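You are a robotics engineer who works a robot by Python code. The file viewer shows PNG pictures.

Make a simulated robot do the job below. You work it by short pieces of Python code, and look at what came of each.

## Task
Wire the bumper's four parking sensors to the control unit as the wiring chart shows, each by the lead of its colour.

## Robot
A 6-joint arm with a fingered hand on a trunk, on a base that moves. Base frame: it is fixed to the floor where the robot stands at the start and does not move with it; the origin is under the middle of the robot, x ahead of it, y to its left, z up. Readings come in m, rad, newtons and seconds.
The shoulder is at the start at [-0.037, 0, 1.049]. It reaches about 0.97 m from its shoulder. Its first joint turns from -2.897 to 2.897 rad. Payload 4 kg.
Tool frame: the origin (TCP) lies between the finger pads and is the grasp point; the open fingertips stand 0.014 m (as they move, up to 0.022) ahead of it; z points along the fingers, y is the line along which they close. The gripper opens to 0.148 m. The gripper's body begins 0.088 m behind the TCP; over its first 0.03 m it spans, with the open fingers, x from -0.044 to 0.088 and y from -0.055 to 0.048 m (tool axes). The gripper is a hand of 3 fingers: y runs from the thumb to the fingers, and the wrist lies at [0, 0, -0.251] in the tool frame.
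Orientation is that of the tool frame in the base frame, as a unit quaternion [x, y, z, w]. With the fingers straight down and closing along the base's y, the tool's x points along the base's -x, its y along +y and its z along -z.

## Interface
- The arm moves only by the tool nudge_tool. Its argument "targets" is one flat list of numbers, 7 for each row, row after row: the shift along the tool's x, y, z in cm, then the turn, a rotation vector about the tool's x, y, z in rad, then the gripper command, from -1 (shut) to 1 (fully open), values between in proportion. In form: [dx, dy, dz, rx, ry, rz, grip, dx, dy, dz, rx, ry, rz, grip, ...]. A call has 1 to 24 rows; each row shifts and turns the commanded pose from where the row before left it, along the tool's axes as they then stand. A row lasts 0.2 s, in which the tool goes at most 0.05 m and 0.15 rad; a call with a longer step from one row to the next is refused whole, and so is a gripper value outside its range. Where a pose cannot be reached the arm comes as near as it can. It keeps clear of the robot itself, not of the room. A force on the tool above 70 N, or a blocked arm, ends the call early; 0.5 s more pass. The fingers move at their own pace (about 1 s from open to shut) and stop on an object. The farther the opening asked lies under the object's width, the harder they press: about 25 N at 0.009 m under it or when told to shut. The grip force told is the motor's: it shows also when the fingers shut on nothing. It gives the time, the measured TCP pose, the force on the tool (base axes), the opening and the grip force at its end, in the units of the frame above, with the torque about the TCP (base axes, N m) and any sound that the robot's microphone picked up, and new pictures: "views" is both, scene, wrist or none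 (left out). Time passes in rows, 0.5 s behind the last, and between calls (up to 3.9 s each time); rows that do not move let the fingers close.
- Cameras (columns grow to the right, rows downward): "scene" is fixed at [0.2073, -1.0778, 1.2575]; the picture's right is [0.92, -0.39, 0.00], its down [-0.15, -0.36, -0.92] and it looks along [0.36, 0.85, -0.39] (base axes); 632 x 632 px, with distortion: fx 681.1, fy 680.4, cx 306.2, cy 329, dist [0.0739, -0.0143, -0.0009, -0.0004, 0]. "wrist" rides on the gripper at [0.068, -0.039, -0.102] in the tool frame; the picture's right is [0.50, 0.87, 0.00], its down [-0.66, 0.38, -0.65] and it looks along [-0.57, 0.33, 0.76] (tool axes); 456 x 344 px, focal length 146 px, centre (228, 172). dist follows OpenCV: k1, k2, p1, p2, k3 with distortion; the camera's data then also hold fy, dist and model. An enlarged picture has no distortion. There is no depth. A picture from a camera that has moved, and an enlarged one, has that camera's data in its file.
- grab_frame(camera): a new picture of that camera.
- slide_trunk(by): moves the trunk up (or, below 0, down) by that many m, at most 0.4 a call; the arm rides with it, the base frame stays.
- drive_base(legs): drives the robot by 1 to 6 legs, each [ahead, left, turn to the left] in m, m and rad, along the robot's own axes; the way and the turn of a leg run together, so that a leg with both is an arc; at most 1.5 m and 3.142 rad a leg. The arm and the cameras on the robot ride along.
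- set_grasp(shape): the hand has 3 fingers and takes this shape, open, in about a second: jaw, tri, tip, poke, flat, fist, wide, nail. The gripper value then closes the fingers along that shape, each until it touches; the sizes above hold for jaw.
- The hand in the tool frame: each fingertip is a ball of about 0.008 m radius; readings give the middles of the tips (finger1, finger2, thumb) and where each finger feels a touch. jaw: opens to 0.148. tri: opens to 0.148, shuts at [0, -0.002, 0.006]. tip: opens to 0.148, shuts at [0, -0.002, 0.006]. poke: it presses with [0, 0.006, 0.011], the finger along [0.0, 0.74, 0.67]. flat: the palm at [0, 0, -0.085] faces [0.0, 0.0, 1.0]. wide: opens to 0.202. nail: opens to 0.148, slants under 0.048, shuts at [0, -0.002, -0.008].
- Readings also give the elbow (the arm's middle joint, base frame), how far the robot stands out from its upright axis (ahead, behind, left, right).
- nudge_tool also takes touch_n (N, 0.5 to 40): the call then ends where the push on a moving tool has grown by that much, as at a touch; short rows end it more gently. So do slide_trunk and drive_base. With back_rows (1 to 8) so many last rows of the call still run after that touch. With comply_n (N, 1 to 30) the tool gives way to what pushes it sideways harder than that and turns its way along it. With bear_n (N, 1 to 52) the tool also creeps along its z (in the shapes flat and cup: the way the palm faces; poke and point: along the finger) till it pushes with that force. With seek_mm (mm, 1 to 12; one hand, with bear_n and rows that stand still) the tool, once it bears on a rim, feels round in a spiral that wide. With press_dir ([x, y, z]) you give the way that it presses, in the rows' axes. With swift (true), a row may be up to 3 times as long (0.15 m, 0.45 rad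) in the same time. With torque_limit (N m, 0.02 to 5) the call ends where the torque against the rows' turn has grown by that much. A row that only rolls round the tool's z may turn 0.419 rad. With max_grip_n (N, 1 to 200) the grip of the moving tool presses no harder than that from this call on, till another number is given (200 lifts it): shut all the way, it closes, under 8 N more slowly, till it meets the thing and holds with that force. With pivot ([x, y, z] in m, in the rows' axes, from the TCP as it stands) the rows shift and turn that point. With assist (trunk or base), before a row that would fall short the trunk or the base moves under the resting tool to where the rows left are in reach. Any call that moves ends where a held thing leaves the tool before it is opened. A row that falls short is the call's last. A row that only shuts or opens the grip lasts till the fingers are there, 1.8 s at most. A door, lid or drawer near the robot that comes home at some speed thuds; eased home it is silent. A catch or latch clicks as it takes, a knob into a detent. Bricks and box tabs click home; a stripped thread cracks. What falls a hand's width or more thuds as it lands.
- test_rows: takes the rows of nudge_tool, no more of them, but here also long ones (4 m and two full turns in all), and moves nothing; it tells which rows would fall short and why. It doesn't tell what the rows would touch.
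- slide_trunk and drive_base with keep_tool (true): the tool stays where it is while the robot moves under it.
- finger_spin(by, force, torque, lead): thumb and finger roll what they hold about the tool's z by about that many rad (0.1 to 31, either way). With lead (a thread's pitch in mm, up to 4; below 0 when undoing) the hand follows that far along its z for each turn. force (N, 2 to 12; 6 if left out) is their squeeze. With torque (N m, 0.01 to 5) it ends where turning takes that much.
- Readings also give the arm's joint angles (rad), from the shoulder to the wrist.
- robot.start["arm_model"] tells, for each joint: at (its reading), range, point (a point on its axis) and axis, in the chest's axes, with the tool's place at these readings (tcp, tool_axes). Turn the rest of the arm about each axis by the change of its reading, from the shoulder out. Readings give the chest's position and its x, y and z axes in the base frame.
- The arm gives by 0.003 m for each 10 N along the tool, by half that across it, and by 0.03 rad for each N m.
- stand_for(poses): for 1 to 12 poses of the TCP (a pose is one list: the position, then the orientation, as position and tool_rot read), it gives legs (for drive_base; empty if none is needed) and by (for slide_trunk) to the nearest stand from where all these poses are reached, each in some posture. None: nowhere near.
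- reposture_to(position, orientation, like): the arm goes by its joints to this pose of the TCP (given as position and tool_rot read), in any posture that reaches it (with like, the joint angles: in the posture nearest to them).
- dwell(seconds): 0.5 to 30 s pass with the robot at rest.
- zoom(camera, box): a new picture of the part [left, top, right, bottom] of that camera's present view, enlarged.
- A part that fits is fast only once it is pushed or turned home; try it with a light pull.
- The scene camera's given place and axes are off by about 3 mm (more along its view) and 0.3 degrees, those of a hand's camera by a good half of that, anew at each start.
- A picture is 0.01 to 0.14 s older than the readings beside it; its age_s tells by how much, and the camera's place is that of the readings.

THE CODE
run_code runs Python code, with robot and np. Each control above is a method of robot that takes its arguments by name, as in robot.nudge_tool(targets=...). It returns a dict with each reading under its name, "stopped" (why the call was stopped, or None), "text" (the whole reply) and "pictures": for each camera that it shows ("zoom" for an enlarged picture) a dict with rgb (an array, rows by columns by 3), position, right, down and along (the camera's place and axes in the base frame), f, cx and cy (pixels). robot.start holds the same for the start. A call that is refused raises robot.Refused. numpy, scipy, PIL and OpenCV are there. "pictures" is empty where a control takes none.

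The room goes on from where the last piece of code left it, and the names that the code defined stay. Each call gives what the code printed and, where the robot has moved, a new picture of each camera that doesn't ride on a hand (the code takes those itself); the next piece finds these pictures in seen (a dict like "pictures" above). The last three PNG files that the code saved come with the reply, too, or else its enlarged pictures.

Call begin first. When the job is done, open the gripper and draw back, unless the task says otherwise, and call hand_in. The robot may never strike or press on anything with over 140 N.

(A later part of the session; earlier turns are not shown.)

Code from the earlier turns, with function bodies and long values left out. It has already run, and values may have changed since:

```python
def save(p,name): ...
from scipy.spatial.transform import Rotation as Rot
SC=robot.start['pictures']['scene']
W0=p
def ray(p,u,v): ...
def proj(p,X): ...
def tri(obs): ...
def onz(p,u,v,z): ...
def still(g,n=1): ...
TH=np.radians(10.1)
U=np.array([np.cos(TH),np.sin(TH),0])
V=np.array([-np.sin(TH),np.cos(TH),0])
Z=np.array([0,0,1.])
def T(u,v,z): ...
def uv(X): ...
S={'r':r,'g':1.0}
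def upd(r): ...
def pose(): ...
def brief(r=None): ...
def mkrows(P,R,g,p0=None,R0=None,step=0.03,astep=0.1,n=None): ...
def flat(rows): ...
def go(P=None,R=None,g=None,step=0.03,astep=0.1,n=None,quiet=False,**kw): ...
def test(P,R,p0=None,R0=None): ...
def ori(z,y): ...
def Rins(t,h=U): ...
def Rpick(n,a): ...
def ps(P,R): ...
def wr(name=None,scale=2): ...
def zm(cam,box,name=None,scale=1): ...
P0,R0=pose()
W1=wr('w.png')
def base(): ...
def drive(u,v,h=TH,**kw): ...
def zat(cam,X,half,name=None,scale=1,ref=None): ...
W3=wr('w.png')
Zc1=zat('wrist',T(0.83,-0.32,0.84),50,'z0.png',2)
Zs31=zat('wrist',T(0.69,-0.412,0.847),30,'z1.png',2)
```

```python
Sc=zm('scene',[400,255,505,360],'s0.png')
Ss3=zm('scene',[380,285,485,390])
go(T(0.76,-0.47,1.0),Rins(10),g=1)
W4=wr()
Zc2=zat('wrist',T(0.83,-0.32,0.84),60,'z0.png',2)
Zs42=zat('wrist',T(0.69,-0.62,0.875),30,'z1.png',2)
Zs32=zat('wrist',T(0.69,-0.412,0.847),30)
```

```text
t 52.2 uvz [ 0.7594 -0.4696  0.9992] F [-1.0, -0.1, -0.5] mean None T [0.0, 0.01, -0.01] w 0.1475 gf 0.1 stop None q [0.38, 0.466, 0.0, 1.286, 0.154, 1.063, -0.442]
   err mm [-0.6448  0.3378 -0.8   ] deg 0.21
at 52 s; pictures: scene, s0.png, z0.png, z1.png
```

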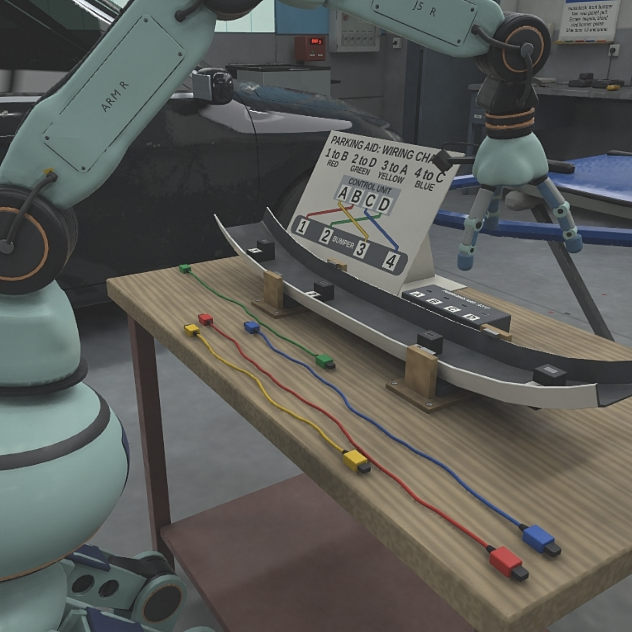

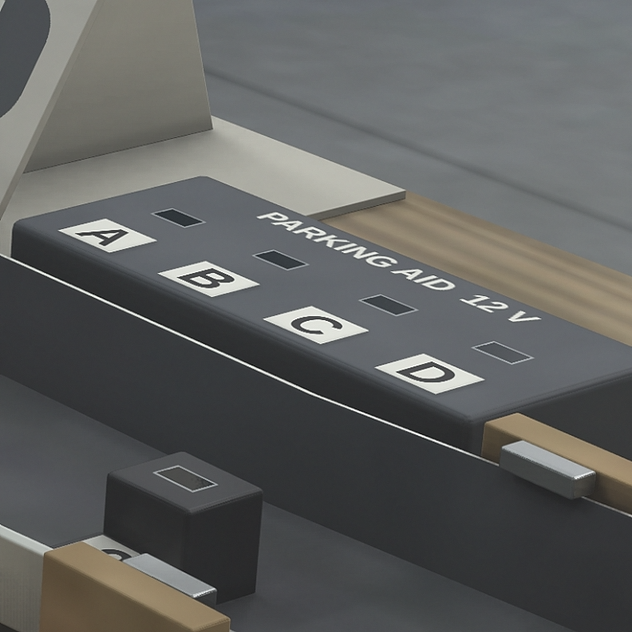

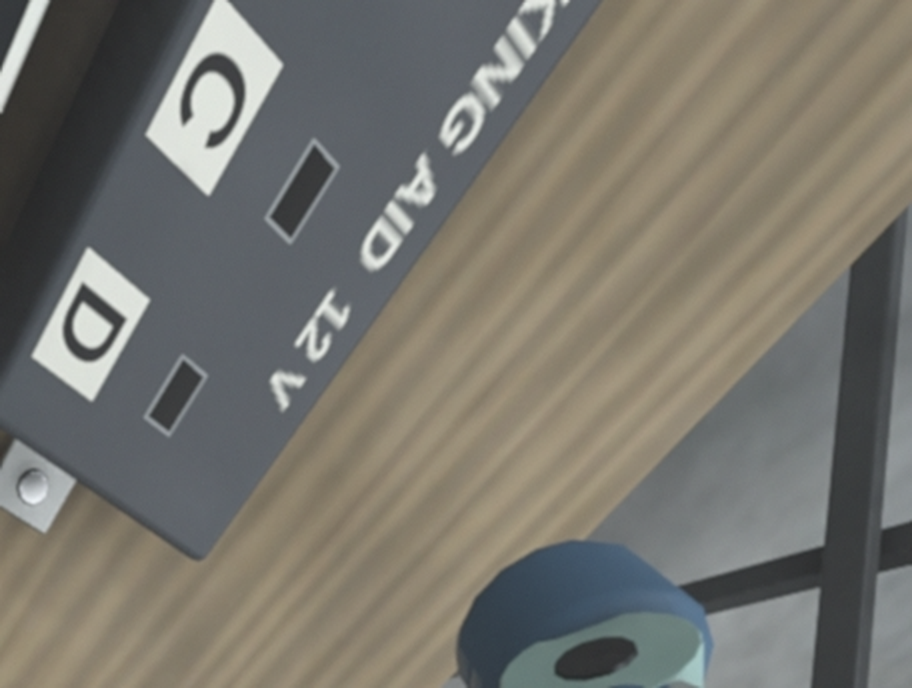

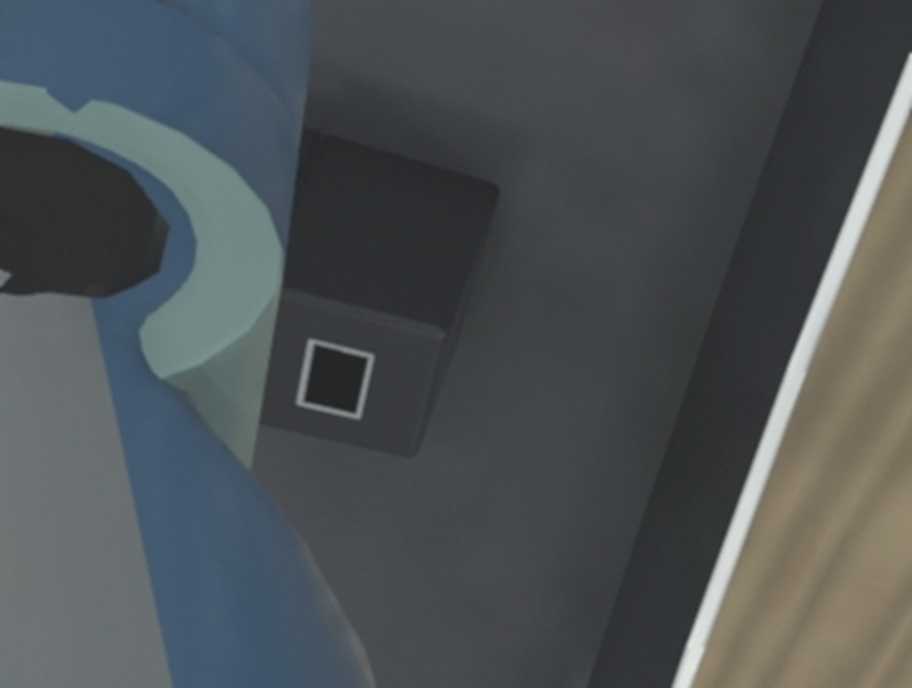

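```python
from scipy.optimize import minimize, least_squares
from scipy import ndimage as ndi
def projN(p,X):
    X=np.atleast_2d(X)-p['position']
    x=X@p['right']/(X@p['along']);y=X@p['down']/(X@p['along'])
    if 'dist' in p:
        k1,k2,p1,p2,k3=p['dist']; r2=x*x+y*y; s=1+k1*r2+k2*r2*r2+k3*r2**3
        x,y=x*s+2*p1*x*y+p2*(r2+2*x*x), y*s+p1*(r2+2*y*y)+2*p2*x*y
    return np.c_[p['f']*x+p['cx'],p.get('fy',p['f'])*y+p['cy']]
SK={}
for n,o in {'A':[(Sc,177,218),(Zc1,528/2,130/2)],'B':[(Sc,280,260),(Zc1,419/2,303/2)],'C':[(Sc,388,305),(Zc1,329/2,445/2),(Zc2,302/2,191/2)],'D':[(Sc,503,353),(Zc1,253/2,564/2),(Zc2,176/2,396/2)],
   '3':[(Sc,185,478),(Zs31,348/2,346/2)],'4':[(SC,551.3,369.8),(Zs42,335/2,379/2)]}.items():
    X,e=tri(o);SK[n]=X;print(n,uv(X),e)
for pts,pp,z in [([(326,294),(390,317),(370,397),(307,377)],Zs31,SK['3'][2]),([(315,140),(338,167),(290,241),(266,218)],Zc2,SK['C'][2]),([(274,221),(466,288),(424,449),(233,394)],Zs31,SK['3'][2])]:
    print(np.array([uv(onz(pp,a/2,b/2,z)) for a,b in pts]))
# flanges
print('far flange',[uv(onz(Zs31,a/2,b/2,z)) for a,b,z in [(910,180,0.86),(700,680,0.86),(910,180,0.88)]])
print('clip',tri([(Sc,594,475),(W3,357/2,322/2)]))
```

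```text
A [ 0.8121 -0.2721  0.8483] [0.0025 0.0025]
B [ 0.8115 -0.3156  0.8488] [0.0024 0.0024]
C [ 0.8097 -0.3562  0.85  ] [0.0043 0.0017 0.0045]
D [ 0.8095 -0.3992  0.8498] [0.0039 0.002  0.0042]
3 [ 0.6787 -0.4185  0.8507] [0.0031 0.0031]
4 [ 0.6772 -0.6304  0.8807] [0.0031 0.0031]
[[ 0.6722 -0.4089  0.8507]
 [ 0.6805 -0.4092  0.8507]
 [ 0.6805 -0.4234  0.8507]
 [ 0.6721 -0.4233  0.8507]]
[[ 0.8045 -0.3449  0.85  ]
 [ 0.8124 -0.3451  0.85  ]
 [ 0.8121 -0.3593  0.85  ]
 [ 0.8041 -0.3594  0.85  ]]
[[ 0.6645 -0.4005  0.8507]
 [ 0.6888 -0.4006  0.8507]
 [ 0.6892 -0.4297  0.8507]
 [ 0.6636 -0.4299  0.8507]]
far flange [array([ 0.7376, -0.3559,  0.86  ]), array([ 0.739 , -0.4536,  0.86  ]), array([ 0.7322, -0.3478,  0.88  ])]
clip (array([ 0.8212, -0.3421,  0.8534]), array([0.0089, 0.0089]))
at 52 s; pictures: none, as the robot has not moved
```

```python
def gray(p): return np.asarray(p['rgb']).astype(float).mean(2)
def rectpts(c,w,h,yaw=0,n=12):
    a=np.cos(yaw)*U+np.sin(yaw)*V;b=-np.sin(yaw)*U+np.cos(yaw)*V
    t=np.linspace(-0.8,0.8,n)[:,None]
    return np.vstack([c+a*w/2+b*h/2*t,c-a*w/2+b*h/2*t,c+b*h/2+a*w/2*t,c-b*h/2+a*w/2*t])
def samp(G,px): return ndi.map_coordinates(G,[px[:,1]-0.5,px[:,0]-0.5],order=1,mode='nearest')
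def fitsock(p,c0,rng=0.008,w=0.0082,h=0.0143):
    G=ndi.gaussian_filter(gray(p),0.6)
    def sc(d,mode=0):
        c=c0+d[0]*U+d[1]*V
        m=samp(G,projN(p,rectpts(c,w,h)));o=samp(G,projN(p,rectpts(c,w+0.003,h+0.003)));i=samp(G,projN(p,rectpts(c,w-0.003,h-0.003)))
        e=(m-np.maximum(o,i)) if mode==0 else m-(o+i)/2
        e=e.reshape(4,-1).mean(1)
        return e.min()+0.3*e.mean() if mode==0 else e.mean()
    g=np.arange(-rng,rng+1e-9,0.0004)
    best=max(((sc((a,b)),a,b) for a in g for b in g))
    r=minimize(lambda d:-sc(d/1000,1),np.array(best[1:])*1000,method='Nelder-Mead',options={'xatol':0.01,'fatol':0.01,'initial_simplex':np.array(best[1:])*1000+np.array([[0,0],[0.2,0],[0,0.2]])})
    c=c0+r.x[0]/1000*U+r.x[1]/1000*V
    return c,best[0]
OBS=[]
SK['1']=T(0.680,0.0,0.880)+(onz(SC,265.5,240.5,0.880)-T(0.680,0.0,0.880))
SK['2']=onz(SC,324,283,0.850)
print(uv(SK['1']),uv(SK['2']))
def observe(names,tag):
    ref=wr()
    for n in names:
        c=proj(ref,SK[n])
        if (SK[n]-ref['position'])@ref['along']<0.03 or not(25<c[0]<431 and 20<c[1]<280): continue
        p=zat('wrist',SK[n],28,ref=ref)
        X,s=fitsock(p,SK[n])
        print(tag,n,uv(X),round(s,1))
        if s>6: OBS.append((n,'w',p,proj(p,X),tag))
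observe('ABCD34','p0')
for k,(P,R) in enumerate([(T(0.70,-0.52,0.99),Rot.from_rotvec([0,0,1.0])*Rins(0)),(T(0.72,-0.42,0.98),Rot.from_rotvec([0,0,1.9])*Rins(0)),(T(0.72,-0.48,0.98),Rot.from_rotvec([0,0,2.6])*Rins(0))]):
    go(P,R,quiet=True);observe('ABCD234','q%d'%k)
wr('w.png');brief()
```

```text
[0.6848 0.0728 0.88  ] [ 0.6844 -0.1371  0.85  ]
p0 C [ 0.8084 -0.3522  0.85  ] 60.3
p0 D [ 0.8083 -0.3954  0.8498] 56.0
p0 3 [ 0.6765 -0.4122  0.8507] 81.8
p0 4 [ 0.6754 -0.6273  0.8807] 73.6
q0 A [ 0.8161 -0.2702  0.8483] -0.5
q0 B [ 0.8042 -0.3104  0.8488] -0.2
q0 C [ 0.8102 -0.3498  0.85  ] 27.2
q0 D [ 0.8103 -0.393   0.8498] 47.8
q0 3 [ 0.6779 -0.4103  0.8507] 78.6
q0 4 [ 0.6768 -0.626   0.8807] 87.5
q1 A [ 0.8118 -0.265   0.8483] 40.1
q1 B [ 0.8112 -0.3089  0.8488] 23.1
q1 C [ 0.8103 -0.353   0.85  ] 52.4
q1 D [ 0.8103 -0.3963  0.8498] 60.2
q1 2 [ 0.6803 -0.139   0.85  ] 0.8
q1 3 [ 0.6779 -0.4133  0.8507] 90.4
q2 A [ 0.8093 -0.2777  0.8483] 1.4
q2 B [ 0.8099 -0.3074  0.8488] 17.3
q2 C [ 0.8091 -0.352   0.85  ] 46.9
q2 D [ 0.8089 -0.3951  0.8498] 33.1
q2 2 [ 0.6786 -0.1375  0.85  ] -0.8
q2 3 [ 0.6769 -0.4125  0.8507] 84.5
t 59.0 uvz [ 0.7177 -0.4772  0.979 ] F [-0.9, 0.3, 0.1] mean None T [-0.07, -0.01, -0.01] w 0.1475 gf 0.0 stop None q [0.384, 0.497, 0.0, 1.278, 0.063, 1.199, -3.007]
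at 59 s; pictures: scene, w.png
```

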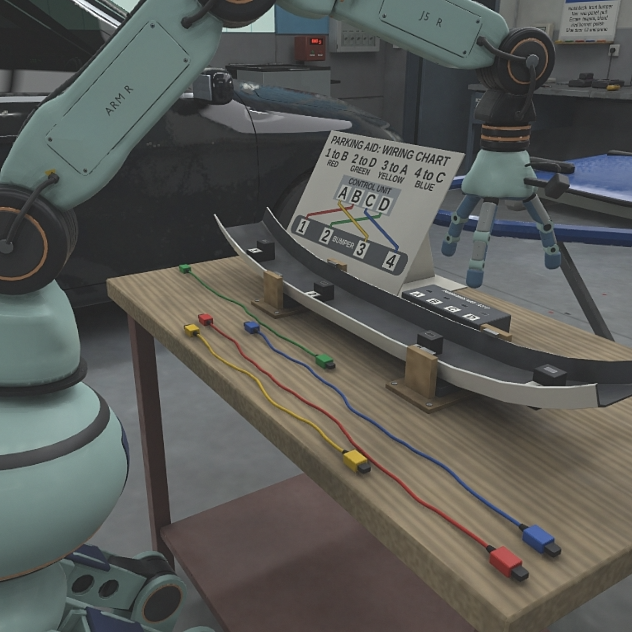

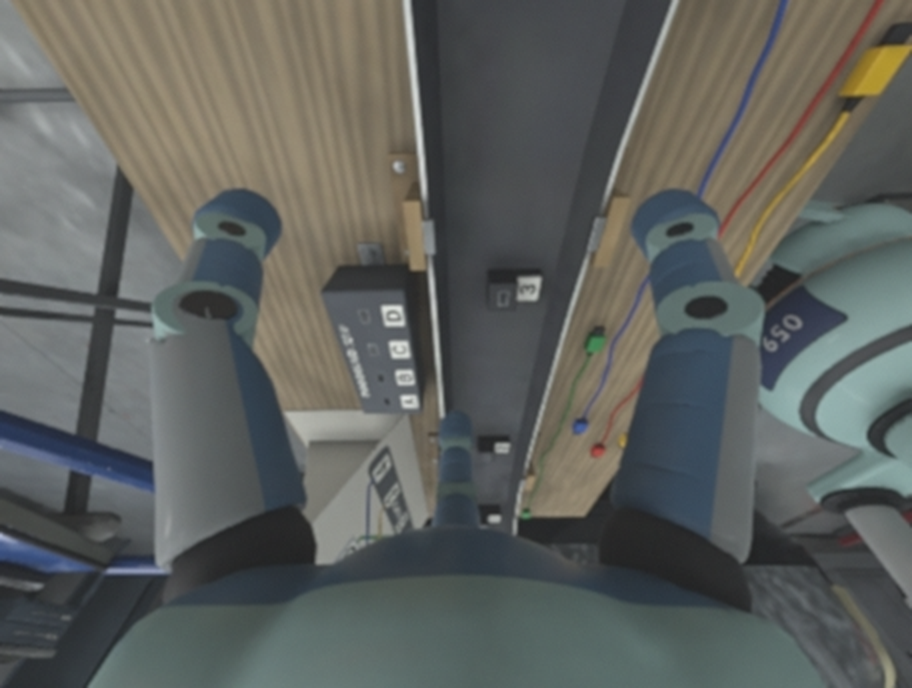

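```python
SK['A']=T(0.811,-0.2655,0.85);SK['B']=T(0.8105,-0.3088,0.85);SK['C']=T(0.8095,-0.3522,0.85);SK['D']=T(0.809,-0.3955,0.85);SK['3']=T(0.677,-0.4124,0.8507);SK['4']=T(0.676,-0.627,0.8807)
SK['2']=T(0.681,-0.131,0.8507);SK['1']=T(0.682,0.082,0.8807)
for k,(P,R) in enumerate([(T(0.66,-0.25,1.0),Rot.from_rotvec([0,0,2.0])*Rins(0)),(T(0.63,-0.05,1.0),Rot.from_rotvec([0,0,1.7])*Rins(0)),(T(0.63,-0.02,1.0),Rot.from_rotvec([0,0,0.5])*Rins(0)),(T(0.66,-0.17,0.98),Rins(10)),(T(0.72,-0.30,0.97),Rins(20))]):
    go(P,R,quiet=True);observe('ABCD1234','r%d'%k);globals()['Wr%d'%k]=wr('w%d.png'%k)
brief()
```

```text
r0 A [ 0.8105 -0.2739  0.85  ] 45.3
r0 B [ 0.8104 -0.3171  0.85  ] 49.9
r0 C [ 0.8019 -0.36    0.85  ] -0.7
r0 D [ 0.81   -0.4037  0.85  ] 47.4
r0 1 [0.6803 0.0814 0.8807] 22.2
r0 2 [ 0.6792 -0.1328  0.8507] 19.8
r1 A [ 0.811  -0.2638  0.85  ] 2.7
r1 B [ 0.8119 -0.3072  0.85  ] 3.5
r1 1 [0.6809 0.0785 0.8807] 54.7
r1 2 [ 0.6801 -0.1364  0.8507] 76.2
r2 A [ 0.8125 -0.2648  0.85  ] 0.2
r2 B [ 0.812  -0.3082  0.85  ] 0.2
r2 C [ 0.8127 -0.3512  0.85  ] -0.1
r2 D [ 0.8023 -0.4079  0.85  ] 0.1
r2 1 [0.6813 0.079  0.8807] 72.6
r2 2 [ 0.68   -0.1367  0.8507] 62.0
r2 3 [ 0.6693 -0.4185  0.8507] -0.1
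r2 4 [ 0.6689 -0.6398  0.8807] -0.4
r3 A [ 0.8149 -0.262   0.85  ] 1.7
r3 B [ 0.8133 -0.3057  0.85  ] 1.5
r3 C [ 0.8126 -0.3493  0.85  ] 0.4
r3 D [ 0.8128 -0.393   0.85  ] 0.5
r3 2 [ 0.6815 -0.133   0.8507] 86.5
r3 3 [ 0.6791 -0.4093  0.8507] 0.6
r3 4 [ 0.6773 -0.6191  0.8807] -0.5
r4 A [ 0.8116 -0.2712  0.85  ] 61.3
r4 B [ 0.8114 -0.3148  0.85  ] 34.0
r4 C [ 0.8111 -0.3584  0.85  ] 51.7
r4 D [ 0.8108 -0.4019  0.85  ] 31.5
r4 3 [ 0.6777 -0.4181  0.8507] 81.0
r4 4 [ 0.677  -0.6232  0.8807] -0.3
t 69.0 uvz [ 0.7201 -0.2961  0.9724] F [0.3, 0.2, -0.3] mean None T [0.01, 0.0, 0.0] w 0.1475 gf 0.0 stop None q [0.072, 0.195, 0.0, 1.834, 0.068, 0.585, -0.131]
at 69 s; pictures: scene, w2.png, w3.png, w4.png
```

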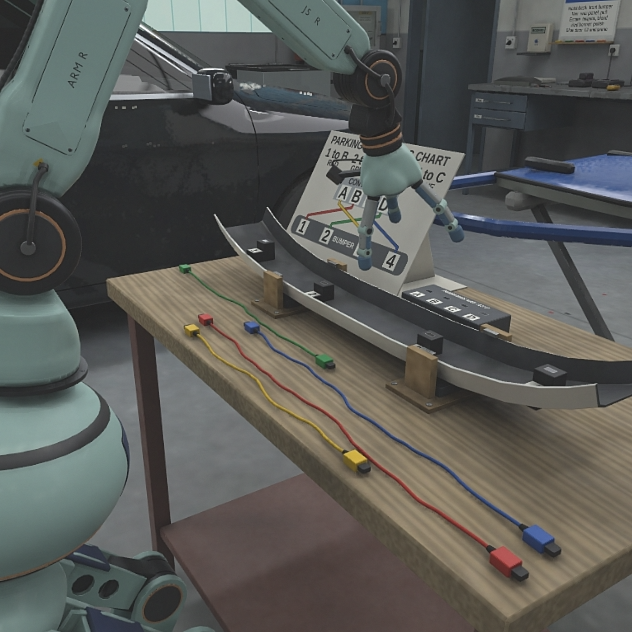

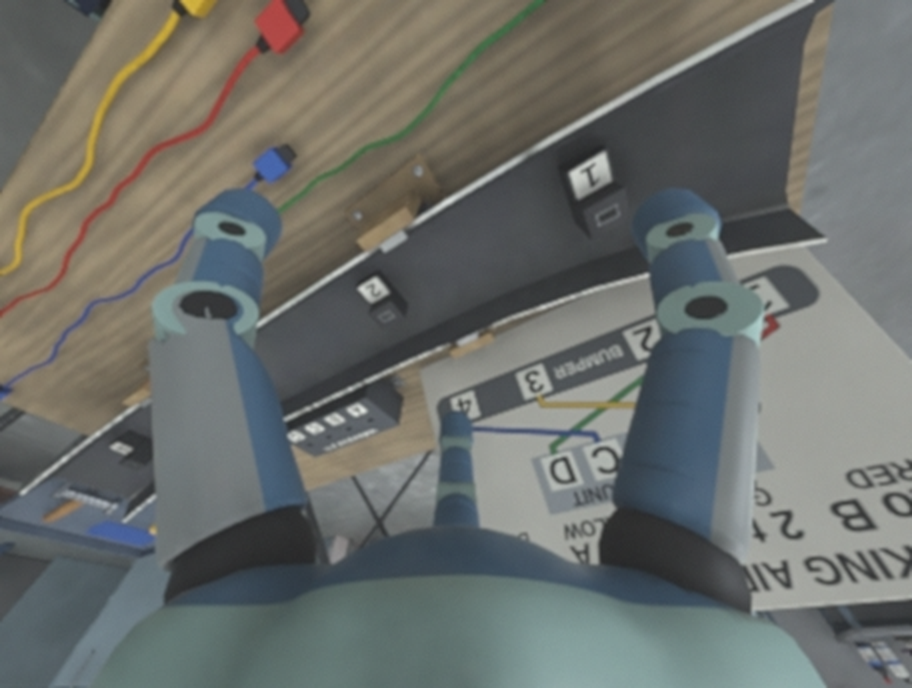

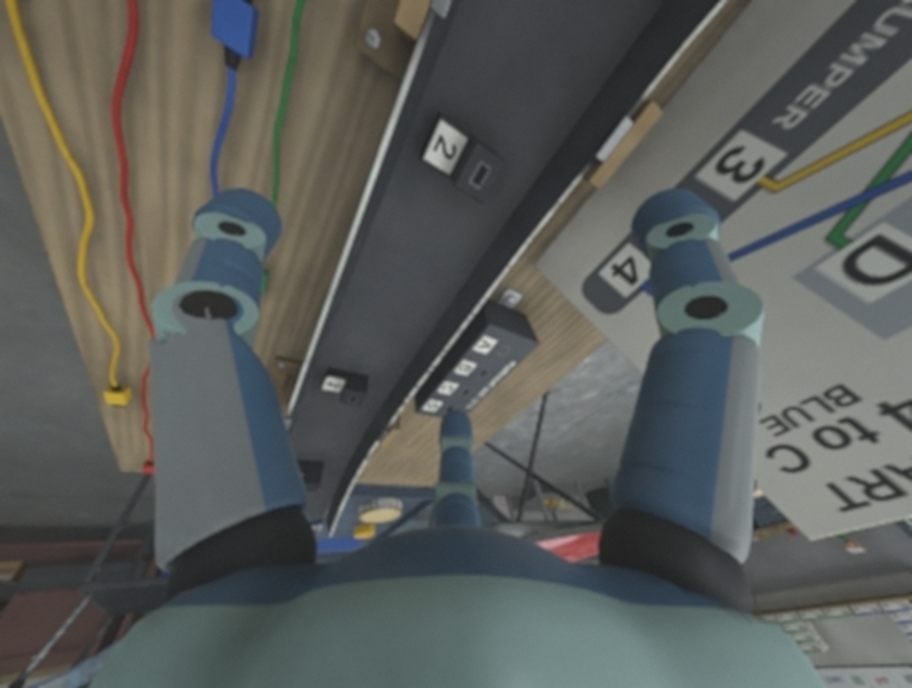

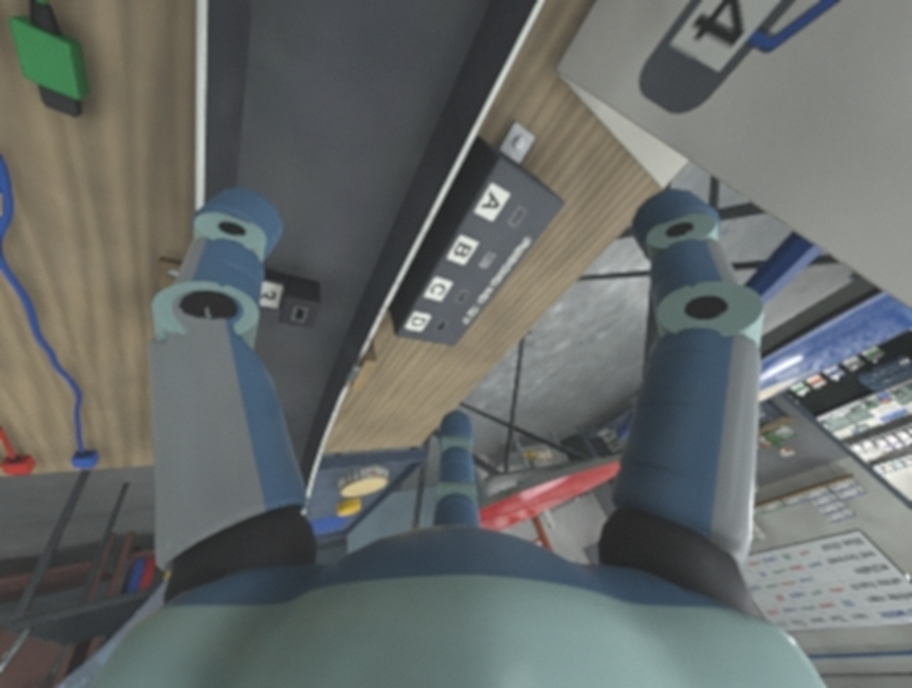

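```python
OBS_keep=list(OBS)
def chk(tag):
    ref=wr();out=[]
    for n in 'A3':
        p=zat('wrist',SK[n],28,ref=ref);X,s=fitsock(p,SK[n]-0.003*V);out.append((uv(X)[:2],round(s)))
    print(tag,'tcp',uv(S['r']['position']),'cam',uv(ref['position']),ref['along'],ref['age_s'],out,S['r']['joint angles'],S['r']['robot x, y, heading'])
chk('now')
upd(robot.dwell(seconds=2));chk('dwell')
go(T(0.72,-0.36,0.97),Rins(20),quiet=True);chk('right')
go(T(0.72,-0.30,0.97),Rins(20),quiet=True);chk('from right')
upd(robot.dwell(seconds=2));chk('dwell')
go(T(0.72,-0.27,0.97),Rins(20),quiet=True);chk('left')
go(T(0.72,-0.30,0.97),Rins(20),quiet=True);chk('from left')
go(T(0.72,-0.30,0.97),Rins(20),quiet=True);chk('again')
```

```text
now tcp [ 0.7201 -0.2961  0.9724] cam [ 0.6487 -0.2292  1.0552] [ 0.6583 -0.4582 -0.5971] 0.046 [(array([ 0.8116, -0.2712]), 58), (array([ 0.6777, -0.4181]), 71)] [0.072, 0.195, 0.0, 1.834, 0.068, 0.585, -0.131] [0.2419, -0.2255, 0.165]
dwell tcp [ 0.7202 -0.2958  0.9725] cam [ 0.6487 -0.2287  1.0551] [ 0.6584 -0.4596 -0.5959] 0.04 [(array([ 0.8116, -0.2714]), 61), (array([ 0.6778, -0.418 ]), 76)] [0.07, 0.195, 0.0, 1.834, 0.065, 0.583, -0.126] [0.2419, -0.2255, 0.165]
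right tcp [ 0.7205 -0.3637  0.9693] cam [ 0.6484 -0.2955  1.0525] [ 0.6576 -0.4558 -0.5999] 0.036 [(array([ 0.8117, -0.2687]), 68), (array([ 0.678 , -0.4163]), 81)] [0.22, 0.223, 0.0, 1.805, 0.204, 0.604, -0.372] [0.2419, -0.2255, 0.165]
from right tcp [ 0.7184 -0.3007  0.9706] cam [ 0.6456 -0.2335  1.0532] [ 0.6576 -0.4591 -0.5974] 0.033 [(array([ 0.8102, -0.2725]), 63), (array([ 0.6772, -0.4187]), 76)] [0.079, 0.19, 0.0, 1.845, 0.075, 0.578, -0.143] [0.2418, -0.2255, 0.165]
dwell tcp [ 0.7179 -0.3008  0.9715] cam [ 0.6458 -0.2328  1.0529] [ 0.6579 -0.4583 -0.5976] 0.026 [(array([ 0.8097, -0.2715]), 57), (array([ 0.6766, -0.4175]), 69)] [0.079, 0.192, 0.0, 1.843, 0.079, 0.579, -0.147] [0.2419, -0.2255, 0.165]
left tcp [ 0.72   -0.2694  0.9696] cam [ 0.6491 -0.2028  1.0532] [ 0.6536 -0.4603 -0.6008] 0.057 [(array([ 0.812 , -0.2742]), 50), (array([ 0.6783, -0.4211]), 76)] [0.009, 0.194, 0.0, 1.843, 0.017, 0.576, -0.026] [0.2419, -0.2255, 0.165]
from left tcp [ 0.7217 -0.2993  0.9704] cam [ 0.6486 -0.2309  1.0533] [ 0.6604 -0.4502 -0.6011] 0.037 [(array([ 0.8111, -0.2704]), 60), (array([ 0.6778, -0.4167]), 79)] [0.079, 0.199, 0.0, 1.834, 0.091, 0.583, -0.159] [0.2419, -0.2255, 0.165]
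again tcp [ 0.7188 -0.3002  0.9698] cam [ 0.6477 -0.2316  1.0531] [ 0.6535 -0.461  -0.6003] 0.035 [(array([ 0.8118, -0.2714]), 59), (array([ 0.6782, -0.4187]), 87)] [0.075, 0.197, 0.0, 1.84, 0.068, 0.583, -0.131] [0.2419, -0.2255, 0.165]
at 77 s; pictures: scene, 184_zoom.png, 187_zoom.png, 188_zoom.png
```

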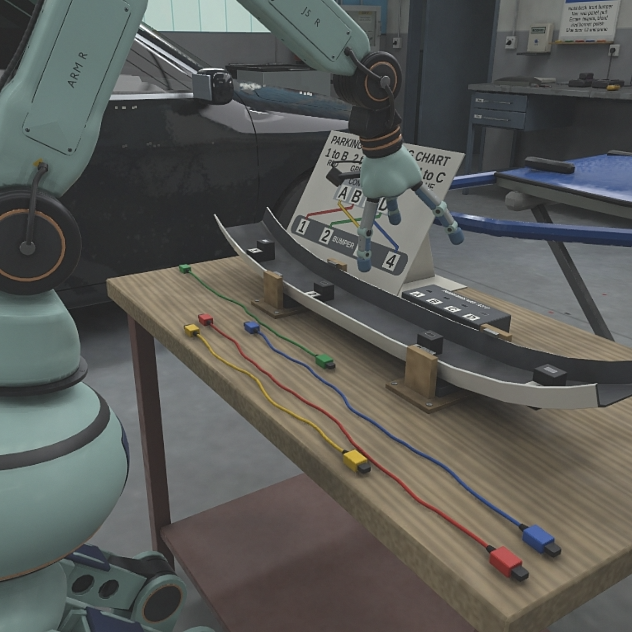

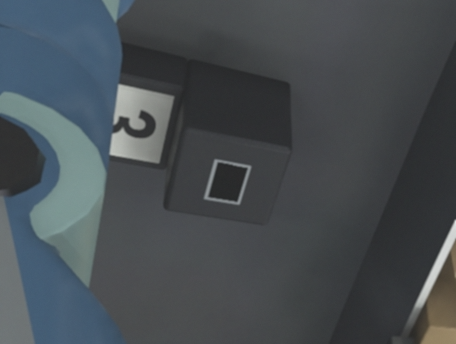

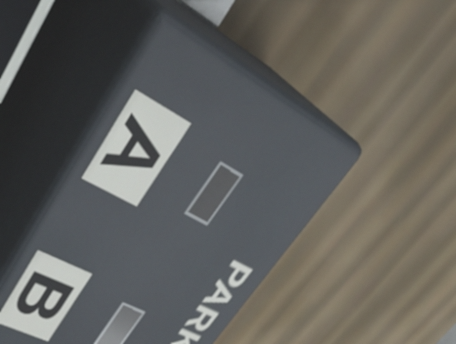

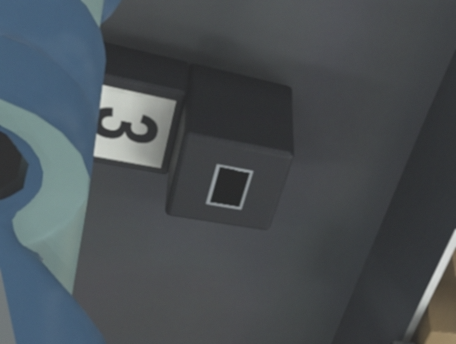

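```python
observe('ABCD3','s0')
def adj(p,x):
    # x: 3 shift, 3 rot in camera axes
    M=np.c_[p['right'],p['down'],p['along']]
    M2=M@Rot.from_rotvec(x[3:6]).as_matrix()
    q=dict(p);q['position']=np.array(p['position'])+M@x[:3];q['right'],q['down'],q['along']=M2.T
    return q
names=list('ABCD1234')
def resid(x,prior=True):
    Xs=dict(zip(names,x[6:30].reshape(8,3)));out=[]
    for n,c,p,px,tag in OBS:
        o,d=ray(adj(p,x[:6]),*px);e=(Xs[n]-o);e=e-d*(e@d);out+=list(e*1000)
    if prior: out+=list(x[:3]/0.002*0.5)+list(x[3:6]/0.004*0.5)
    return np.array(out)
x0=np.r_[np.zeros(6),np.concatenate([SK[n] for n in names])]
sol=least_squares(resid,x0,x_scale=1e-3)
print(sol.x[:3]*1000,np.degrees(sol.x[3:6]))
for n,X in zip(names,sol.x[6:].reshape(8,3)):print(n,uv(X))
for o,e in zip(OBS,resid(sol.x,False).reshape(-1,3)):print(o[0],o[4],uv(e).round(1),uv(o[2]['position']))
```

```text
s0 A [ 0.8118 -0.2714  0.85  ] 60.4
s0 B [ 0.8118 -0.315   0.85  ] 34.7
s0 C [ 0.8114 -0.3587  0.85  ] 53.1
s0 D [ 0.8112 -0.4023  0.85  ] 31.4
s0 3 [ 0.6782 -0.4187  0.8507] 83.1
[-0.0978  0.7853  2.5786] [-0.1104 -0.0052 -0.1328]
A [ 0.807  -0.2724  0.8568]
B [ 0.8066 -0.3143  0.8572]
C [ 0.8062 -0.3561  0.8573]
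D [ 0.806  -0.398   0.8575]
1 [0.6805 0.0762 0.8841]
2 [ 0.68   -0.1346  0.8553]
3 [ 0.6787 -0.4144  0.8573]
4 [ 0.6777 -0.6225  0.8869]
C p0 [0.4 0.4 0.3] [ 0.7027 -0.4021  1.0919]
D p0 [0.4 0.2 0.2] [ 0.7027 -0.4021  1.0919]
3 p0 [ 0.2  0.2 -0. ] [ 0.7027 -0.4021  1.0919]
4 p0 [-0.  0. -0.] [ 0.7027 -0.4021  1.0919]
C q0 [ 0.3 -0.1  0.1] [ 0.623  -0.5153  1.09  ]
D q0 [ 0.2 -0.2  0. ] [ 0.623  -0.5153  1.09  ]
3 q0 [0.2 0.  0. ] [ 0.623  -0.5153  1.09  ]
4 q0 [ 0. -0.  0.] [ 0.623  -0.5153  1.09  ]
A q1 [-0.4 -0.2 -0.5] [ 0.6696 -0.4772  1.084 ]
B q1 [-0.5 -0.3 -0.5] [ 0.6696 -0.4772  1.084 ]
C q1 [-0.6 -0.3 -0.5] [ 0.6696 -0.4772  1.084 ]
D q1 [-0.7 -0.5 -0.6] [ 0.6696 -0.4772  1.084 ]
3 q1 [-1.  -0.6 -0.2] [ 0.6696 -0.4772  1.084 ]
B q2 [0.2 0.  0.1] [ 0.7178 -0.5547  1.0808]
C q2 [0.2 0.2 0.2] [ 0.7178 -0.5547  1.0808]
D q2 [0.1 0.2 0.2] [ 0.7178 -0.5547  1.0808]
3 q2 [0.1 0.3 0.2] [ 0.7178 -0.5547  1.0808]
A r0 [0.4 0.5 0.4] [ 0.6145 -0.319   1.1042]
B r0 [0.3 0.6 0.3] [ 0.6145 -0.319   1.1042]
D r0 [0.4 0.6 0.1] [ 0.6145 -0.319   1.1042]
1 r0 [0.2 0.1 0.2] [ 0.6145 -0.319   1.1042]
2 r0 [0.5 0.2 0.3] [ 0.6145 -0.319   1.1042]
1 r1 [-0.1 -0.2 -0.2] [ 0.5671 -0.0926  1.1006]
2 r1 [-0.1 -0.6  0.1] [ 0.5671 -0.0926  1.1006]
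1 r2 [-0.1  0.1 -0.1] [0.5655 0.0178 1.1042]
2 r2 [ 0.2  0.3 -0.1] [0.5655 0.0178 1.1042]
2 r3 [-0.7  0.2 -0.3] [ 0.6049 -0.1034  1.0752]
A r4 [ 0.1 -0.3  0.1] [ 0.6487 -0.2292  1.0552]
B r4 [ 0.  -0.3  0.1] [ 0.6487 -0.2292  1.0552]
C r4 [-0.1 -0.2  0.1] [ 0.6487 -0.2292  1.0552]
D r4 [-0.1 -0.3  0.1] [ 0.6487 -0.2292  1.0552]
3 r4 [ 0.5 -0.1  0.2] [ 0.6487 -0.2292  1.0552]
A s0 [0. 0. 0.] [ 0.6477 -0.2316  1.0531]
B s0 [-0.1 -0.1 -0. ] [ 0.6477 -0.2316  1.0531]
C s0 [-0.1  0.  -0.1] [ 0.6477 -0.2316  1.0531]
D s0 [-0.2 -0.1 -0.1] [ 0.6477 -0.2316  1.0531]
3 s0 [ 0.   0.2 -0.2] [ 0.6477 -0.2316  1.0531]
at 77 s; pictures: 193_zoom.png, 194_zoom.png, 195_zoom.png
```

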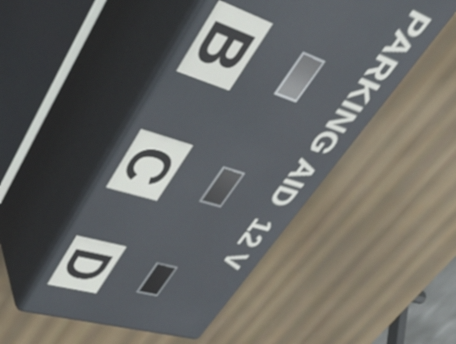

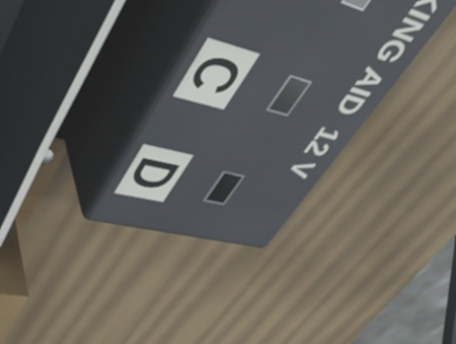

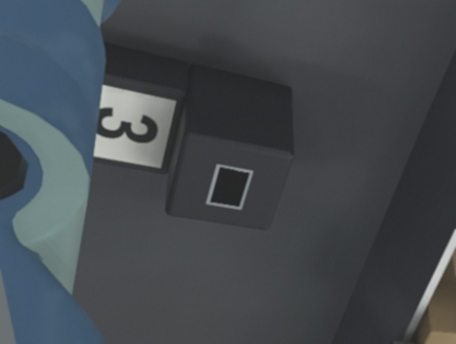

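```python
WX=sol.x[:6].copy()
for n,X in zip(names,sol.x[6:].reshape(8,3)):SK[n]=X.copy()
go(T(0.60,-0.50,1.02),Rins(0),quiet=True)
SO=[]
for n in names:
    p=zat('scene',SK[n],40)
    X,s=fitsock(p,SK[n],rng=0.016,w=0.008,h=0.0138);print(n,uv(X-SK[n])*1000,s)
    if s>3: SO.append((n,p,proj(p,X)))
def res2(x):
    out=[]
    for n,p,px in SO:
        o,d=ray(adj(p,x),*px);e=SK[n]-o;e=e-d*(e@d);out+=list(e*1000)
    return np.r_[out,x[:3]/0.003*0.7,x[3:]/0.005*0.7]
s2=least_squares(res2,np.zeros(6),x_scale=1e-3);SX=s2.x
print(SX[:3]*1000,np.degrees(SX[3:]));print(res2(SX)[:-6].reshape(-1,3).round(1))
_wr,_zm=wr,zm
def wr(name=None,scale=2): return adj(_wr(name,scale),WX)
def zm(cam,box,name=None,scale=1): return adj(_zm(cam,box,name,scale),WX if cam=='wrist' else SX)
SC0=SC;SC=adj(SC0,SX)
Zy2=zat('wrist',T(0.433,-0.567,0.805),25,'z0.png',2)
Sy2=zat('scene',T(0.433,-0.567,0.805),35,'z1.png')
Sr2=zat('scene',T(0.475,-0.772,0.805),55,'z2.png')
```

```text
A [ -6.9925 -16.0416   0.    ] 34.31417649952479
B [ -7.2238 -16.1183   0.    ] 41.77203357659136
C [ -7.2229 -16.0415   0.    ] 48.153664964854684
D [ -7.4709 -15.8782   0.    ] 56.56641374273578
1 [-4.5126 -4.067   0.    ] 0.9471692426223949
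2 [ -3.9237 -14.3294   0.    ] 67.42504460550282
3 [ -6.6046 -15.0264   0.    ] 68.17551470242975
4 [ -7.6245 -15.2935   0.    ] 46.28574234917525
[-3.5333 -4.5234  6.3915] [ 0.0441 -0.0519 -0.2649]
[[ 0.3 -0.2 -0.1]
 [ 0.1 -0.1 -0. ]
 [-0.1  0.1 -0.1]
 [-0.1  0.1 -0. ]
 [ 0.2 -0.3 -0.4]
 [ 0.2 -0.   0.3]
 [-0.6  0.9  0.5]]
at 79 s; pictures: scene, z0.png, z1.png, z2.png
```

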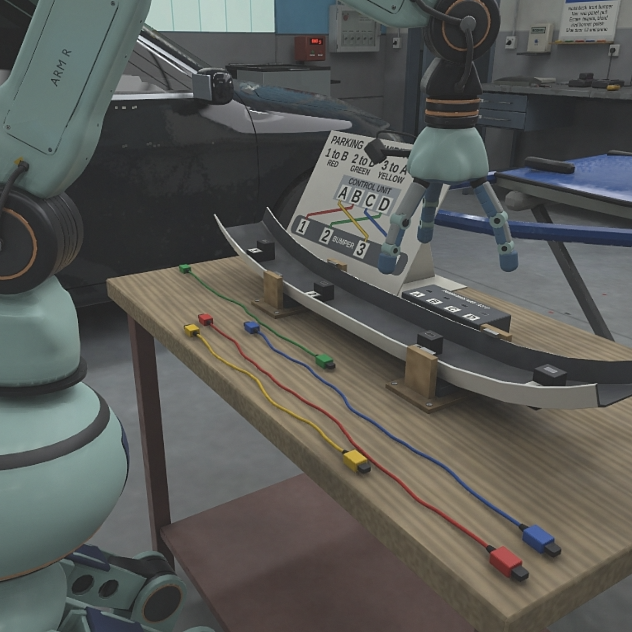

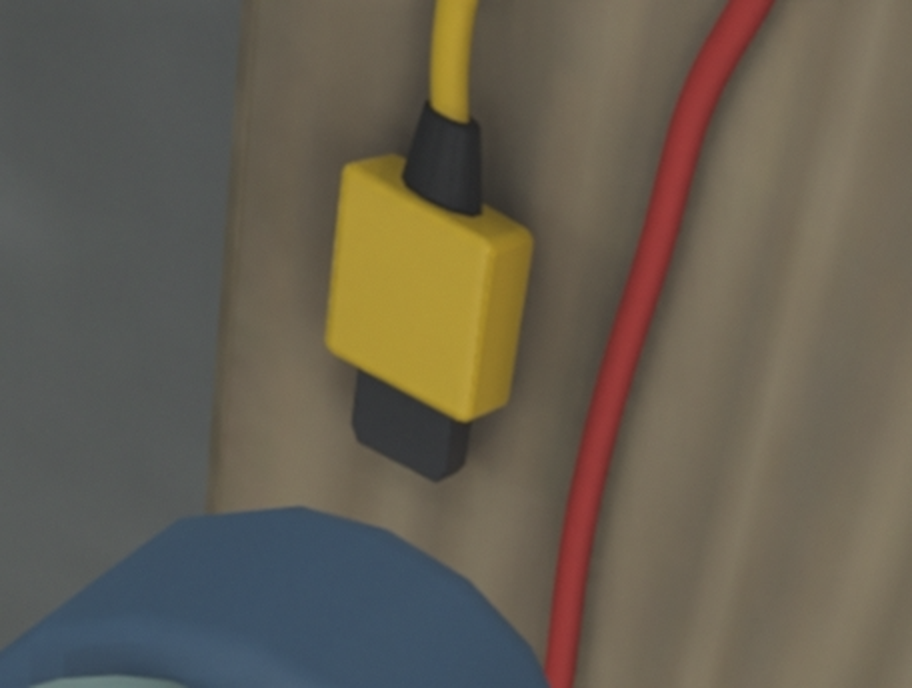

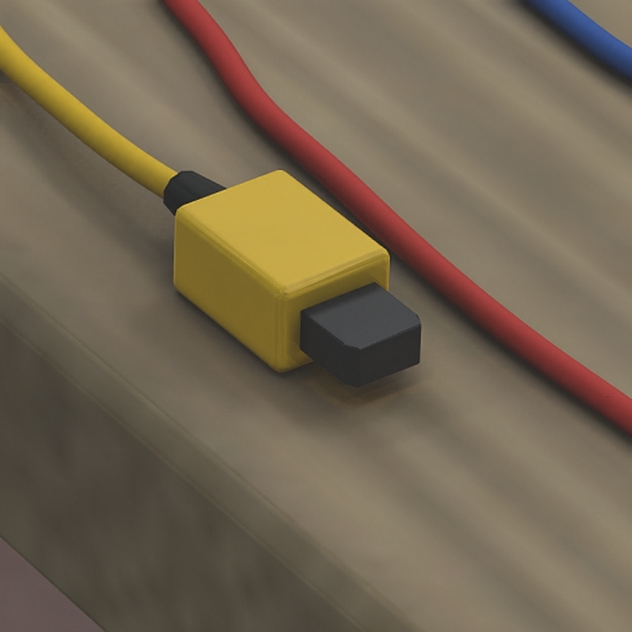

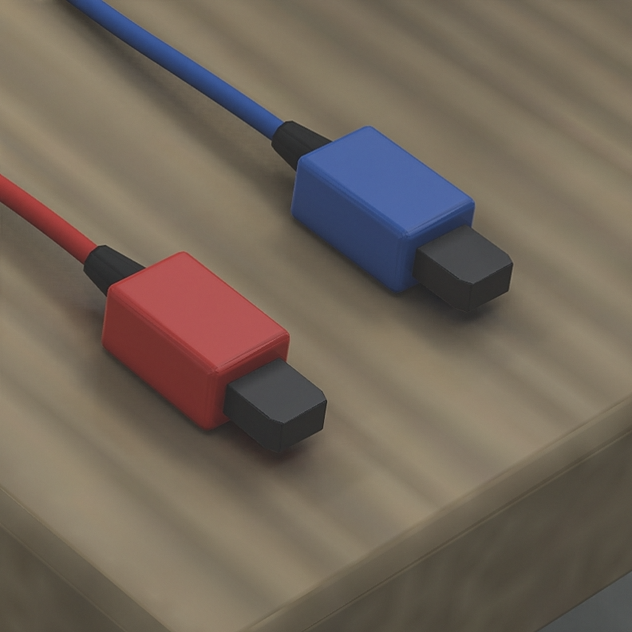

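```python
def Rplug(yaw):  # plug frame: x width, y (down when flat), z nose
    n=np.cos(yaw)*U+np.sin(yaw)*V
    return ori(n,-Z)
def fitdims(x):
    c=T(*x[:3]);R=Rplug(x[3]).as_matrix();L,Wd,H,nl,nw,nh=x[4:]
    n=R[:,2];w=np.cross(Z,n)  # w: +u when nose is -v
    def B(a,b,cc): return c+a*L/2*n+b*Wd/2*w+cc*H/2*Z
    def N(a,b,cc,sh=0): return c+(L/2+a*nl)*n+b*(nw/2-sh)*w+cc*(nh/2-sh*0.5)*Z
    O=[(Sy2,B(-1,-1,1),175,208),(Sy2,B(-1,1,1),283,168),(Sy2,B(1,1,1),391,251),(Sy2,B(1,-1,1),282,293),(Sy2,B(-1,-1,-1),173,291),(Sy2,B(1,-1,-1),279,376),
       (Sy2,N(0,-1,1),301,311),(Sy2,N(0,1,1),376,283),(Sy2,N(0,-1,-1),300,349),(Sy2,N(1,1,1,.001),421,323),(Sy2,N(1,-1,1,.001),358,349),(Sy2,N(1,-1,-1,.001),357,387),(Sy2,N(1,1,-1,.001),420,363)]
    O+=[(Zy2,B(*k),a/2,b/2) for k,a,b in [((-1,-1,1),342,163),((-1,1,1),492,240),((1,1,1),467,426),((1,-1,1),324,348),((-1,1,-1),535,233),((1,1,-1),509,408)]]
    return np.concatenate([proj(p,X)-[a,b] for p,X,a,b in O])
s3=least_squares(fitdims,[0.433,-0.567,0.81,-1.57,0.028,0.02,0.016,0.012,0.012,0.007],x_scale=1e-3)
print(s3.x,np.degrees(s3.x[3]));print(s3.fun.round(1))
# flanges, clips, chart
Wr4a=adj(Wr4,WX);Wr3a=adj(Wr3,WX);Wr2a=adj(Wr2,WX);W3a=adj(W3,WX)
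print('chartBR',[uv(a) if i==0 else a for i,a in enumerate(tri([(Wr4a,559/2,73/2),(Wr3a,538/2,266/2),(Wr2a,421/2,366/2)]))])
print('chartTR',[uv(a) if i==0 else a for i,a in enumerate(tri([(SC,465,153.5),(Wr3a,810/2,540/2)]))])
print('chartTL',onz(SC,332,131,1.05))
```

```text
[ 0.431  -0.5612  0.8088 -1.5676  0.0232  0.0174  0.0125  0.0107  0.0119  0.0063] -89.81842500878668
[-0.3 -0.  -0.7 -0.6  1.5  1.   1.7  1.5 -0.8 -1.   1.5  1.8 -0.8 -2.4 -1.4 -3.6 -1.5  1.3 -0.4  2.9  0.4  1.7 -0.2 -0.9 -1.1 -1.9 -0.   0.4 -0.5  3.3 -0.
 -0.6  0.4  1.   0.7 -0.1  1.  -1.3]
chartBR [array([ 0.8055, -0.1854,  0.7998]), array([0.0015, 0.0037, 0.005 ])]
chartTR [array([ 0.9498, -0.1858,  1.067 ]), array([0.0002, 0.0002])]
chartTL [0.943  0.4974 1.05  ]
at 79 s; pictures: none, as the robot has not moved
```

```python
Zs31a=adj(Zs31,WX);Sca=adj(Sc,SX)
for z in [0.86,0.87,0.88,0.89]:
    print(z,'far',uv(onz(Zs31a,850/2,310/2,z)),uv(onz(Sca,400,423,z)),'near',uv(onz(W3a,200/2,100/2,z)),uv(onz(SC,380,337,z)))
print('clip far',uv(tri([(Sca,594,475),(adj(Zs31,WX),0,0)])[0]) if 0 else '')
Sb=zm('scene',[200,190,480,470],'z0.png')
Sb2=zm('scene',[400,260,632,492],'z1.png')
r=robot.nudge_tool(targets=still(-0.45,3));upd(r);S['g']=-0.45;print(r['fingertips'],r['width'])
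P,R=pose()
Hh=zat('scene',P+[0,0,0.05],70,'z2.png')
```

```text
0.86 far [ 0.7384 -0.3799  0.86  ] [ 0.7434 -0.4225  0.86  ] near [ 0.6164 -0.3377  0.86  ] [ 0.6055 -0.3865  0.86  ]
0.87 far [ 0.7357 -0.3749  0.87  ] [ 0.7252 -0.4392  0.87  ] near [ 0.619  -0.3345  0.87  ] [ 0.5908 -0.4041  0.87  ]
0.88 far [ 0.733  -0.3699  0.88  ] [ 0.707  -0.4559  0.88  ] near [ 0.6217 -0.3313  0.88  ] [ 0.576  -0.4217  0.88  ]
0.89 far [ 0.7303 -0.3648  0.89  ] [ 0.6888 -0.4726  0.89  ] near [ 0.6243 -0.3281  0.89  ] [ 0.5613 -0.4393  0.89  ]
clip far 
[[0.0235, 0.0139, 0.0064], [-0.0245, 0.0145, 0.0061], [0.0002, -0.0291, 0.0062]] 0.0404
at 82 s; pictures: scene, z0.png, z1.png, z2.png
```

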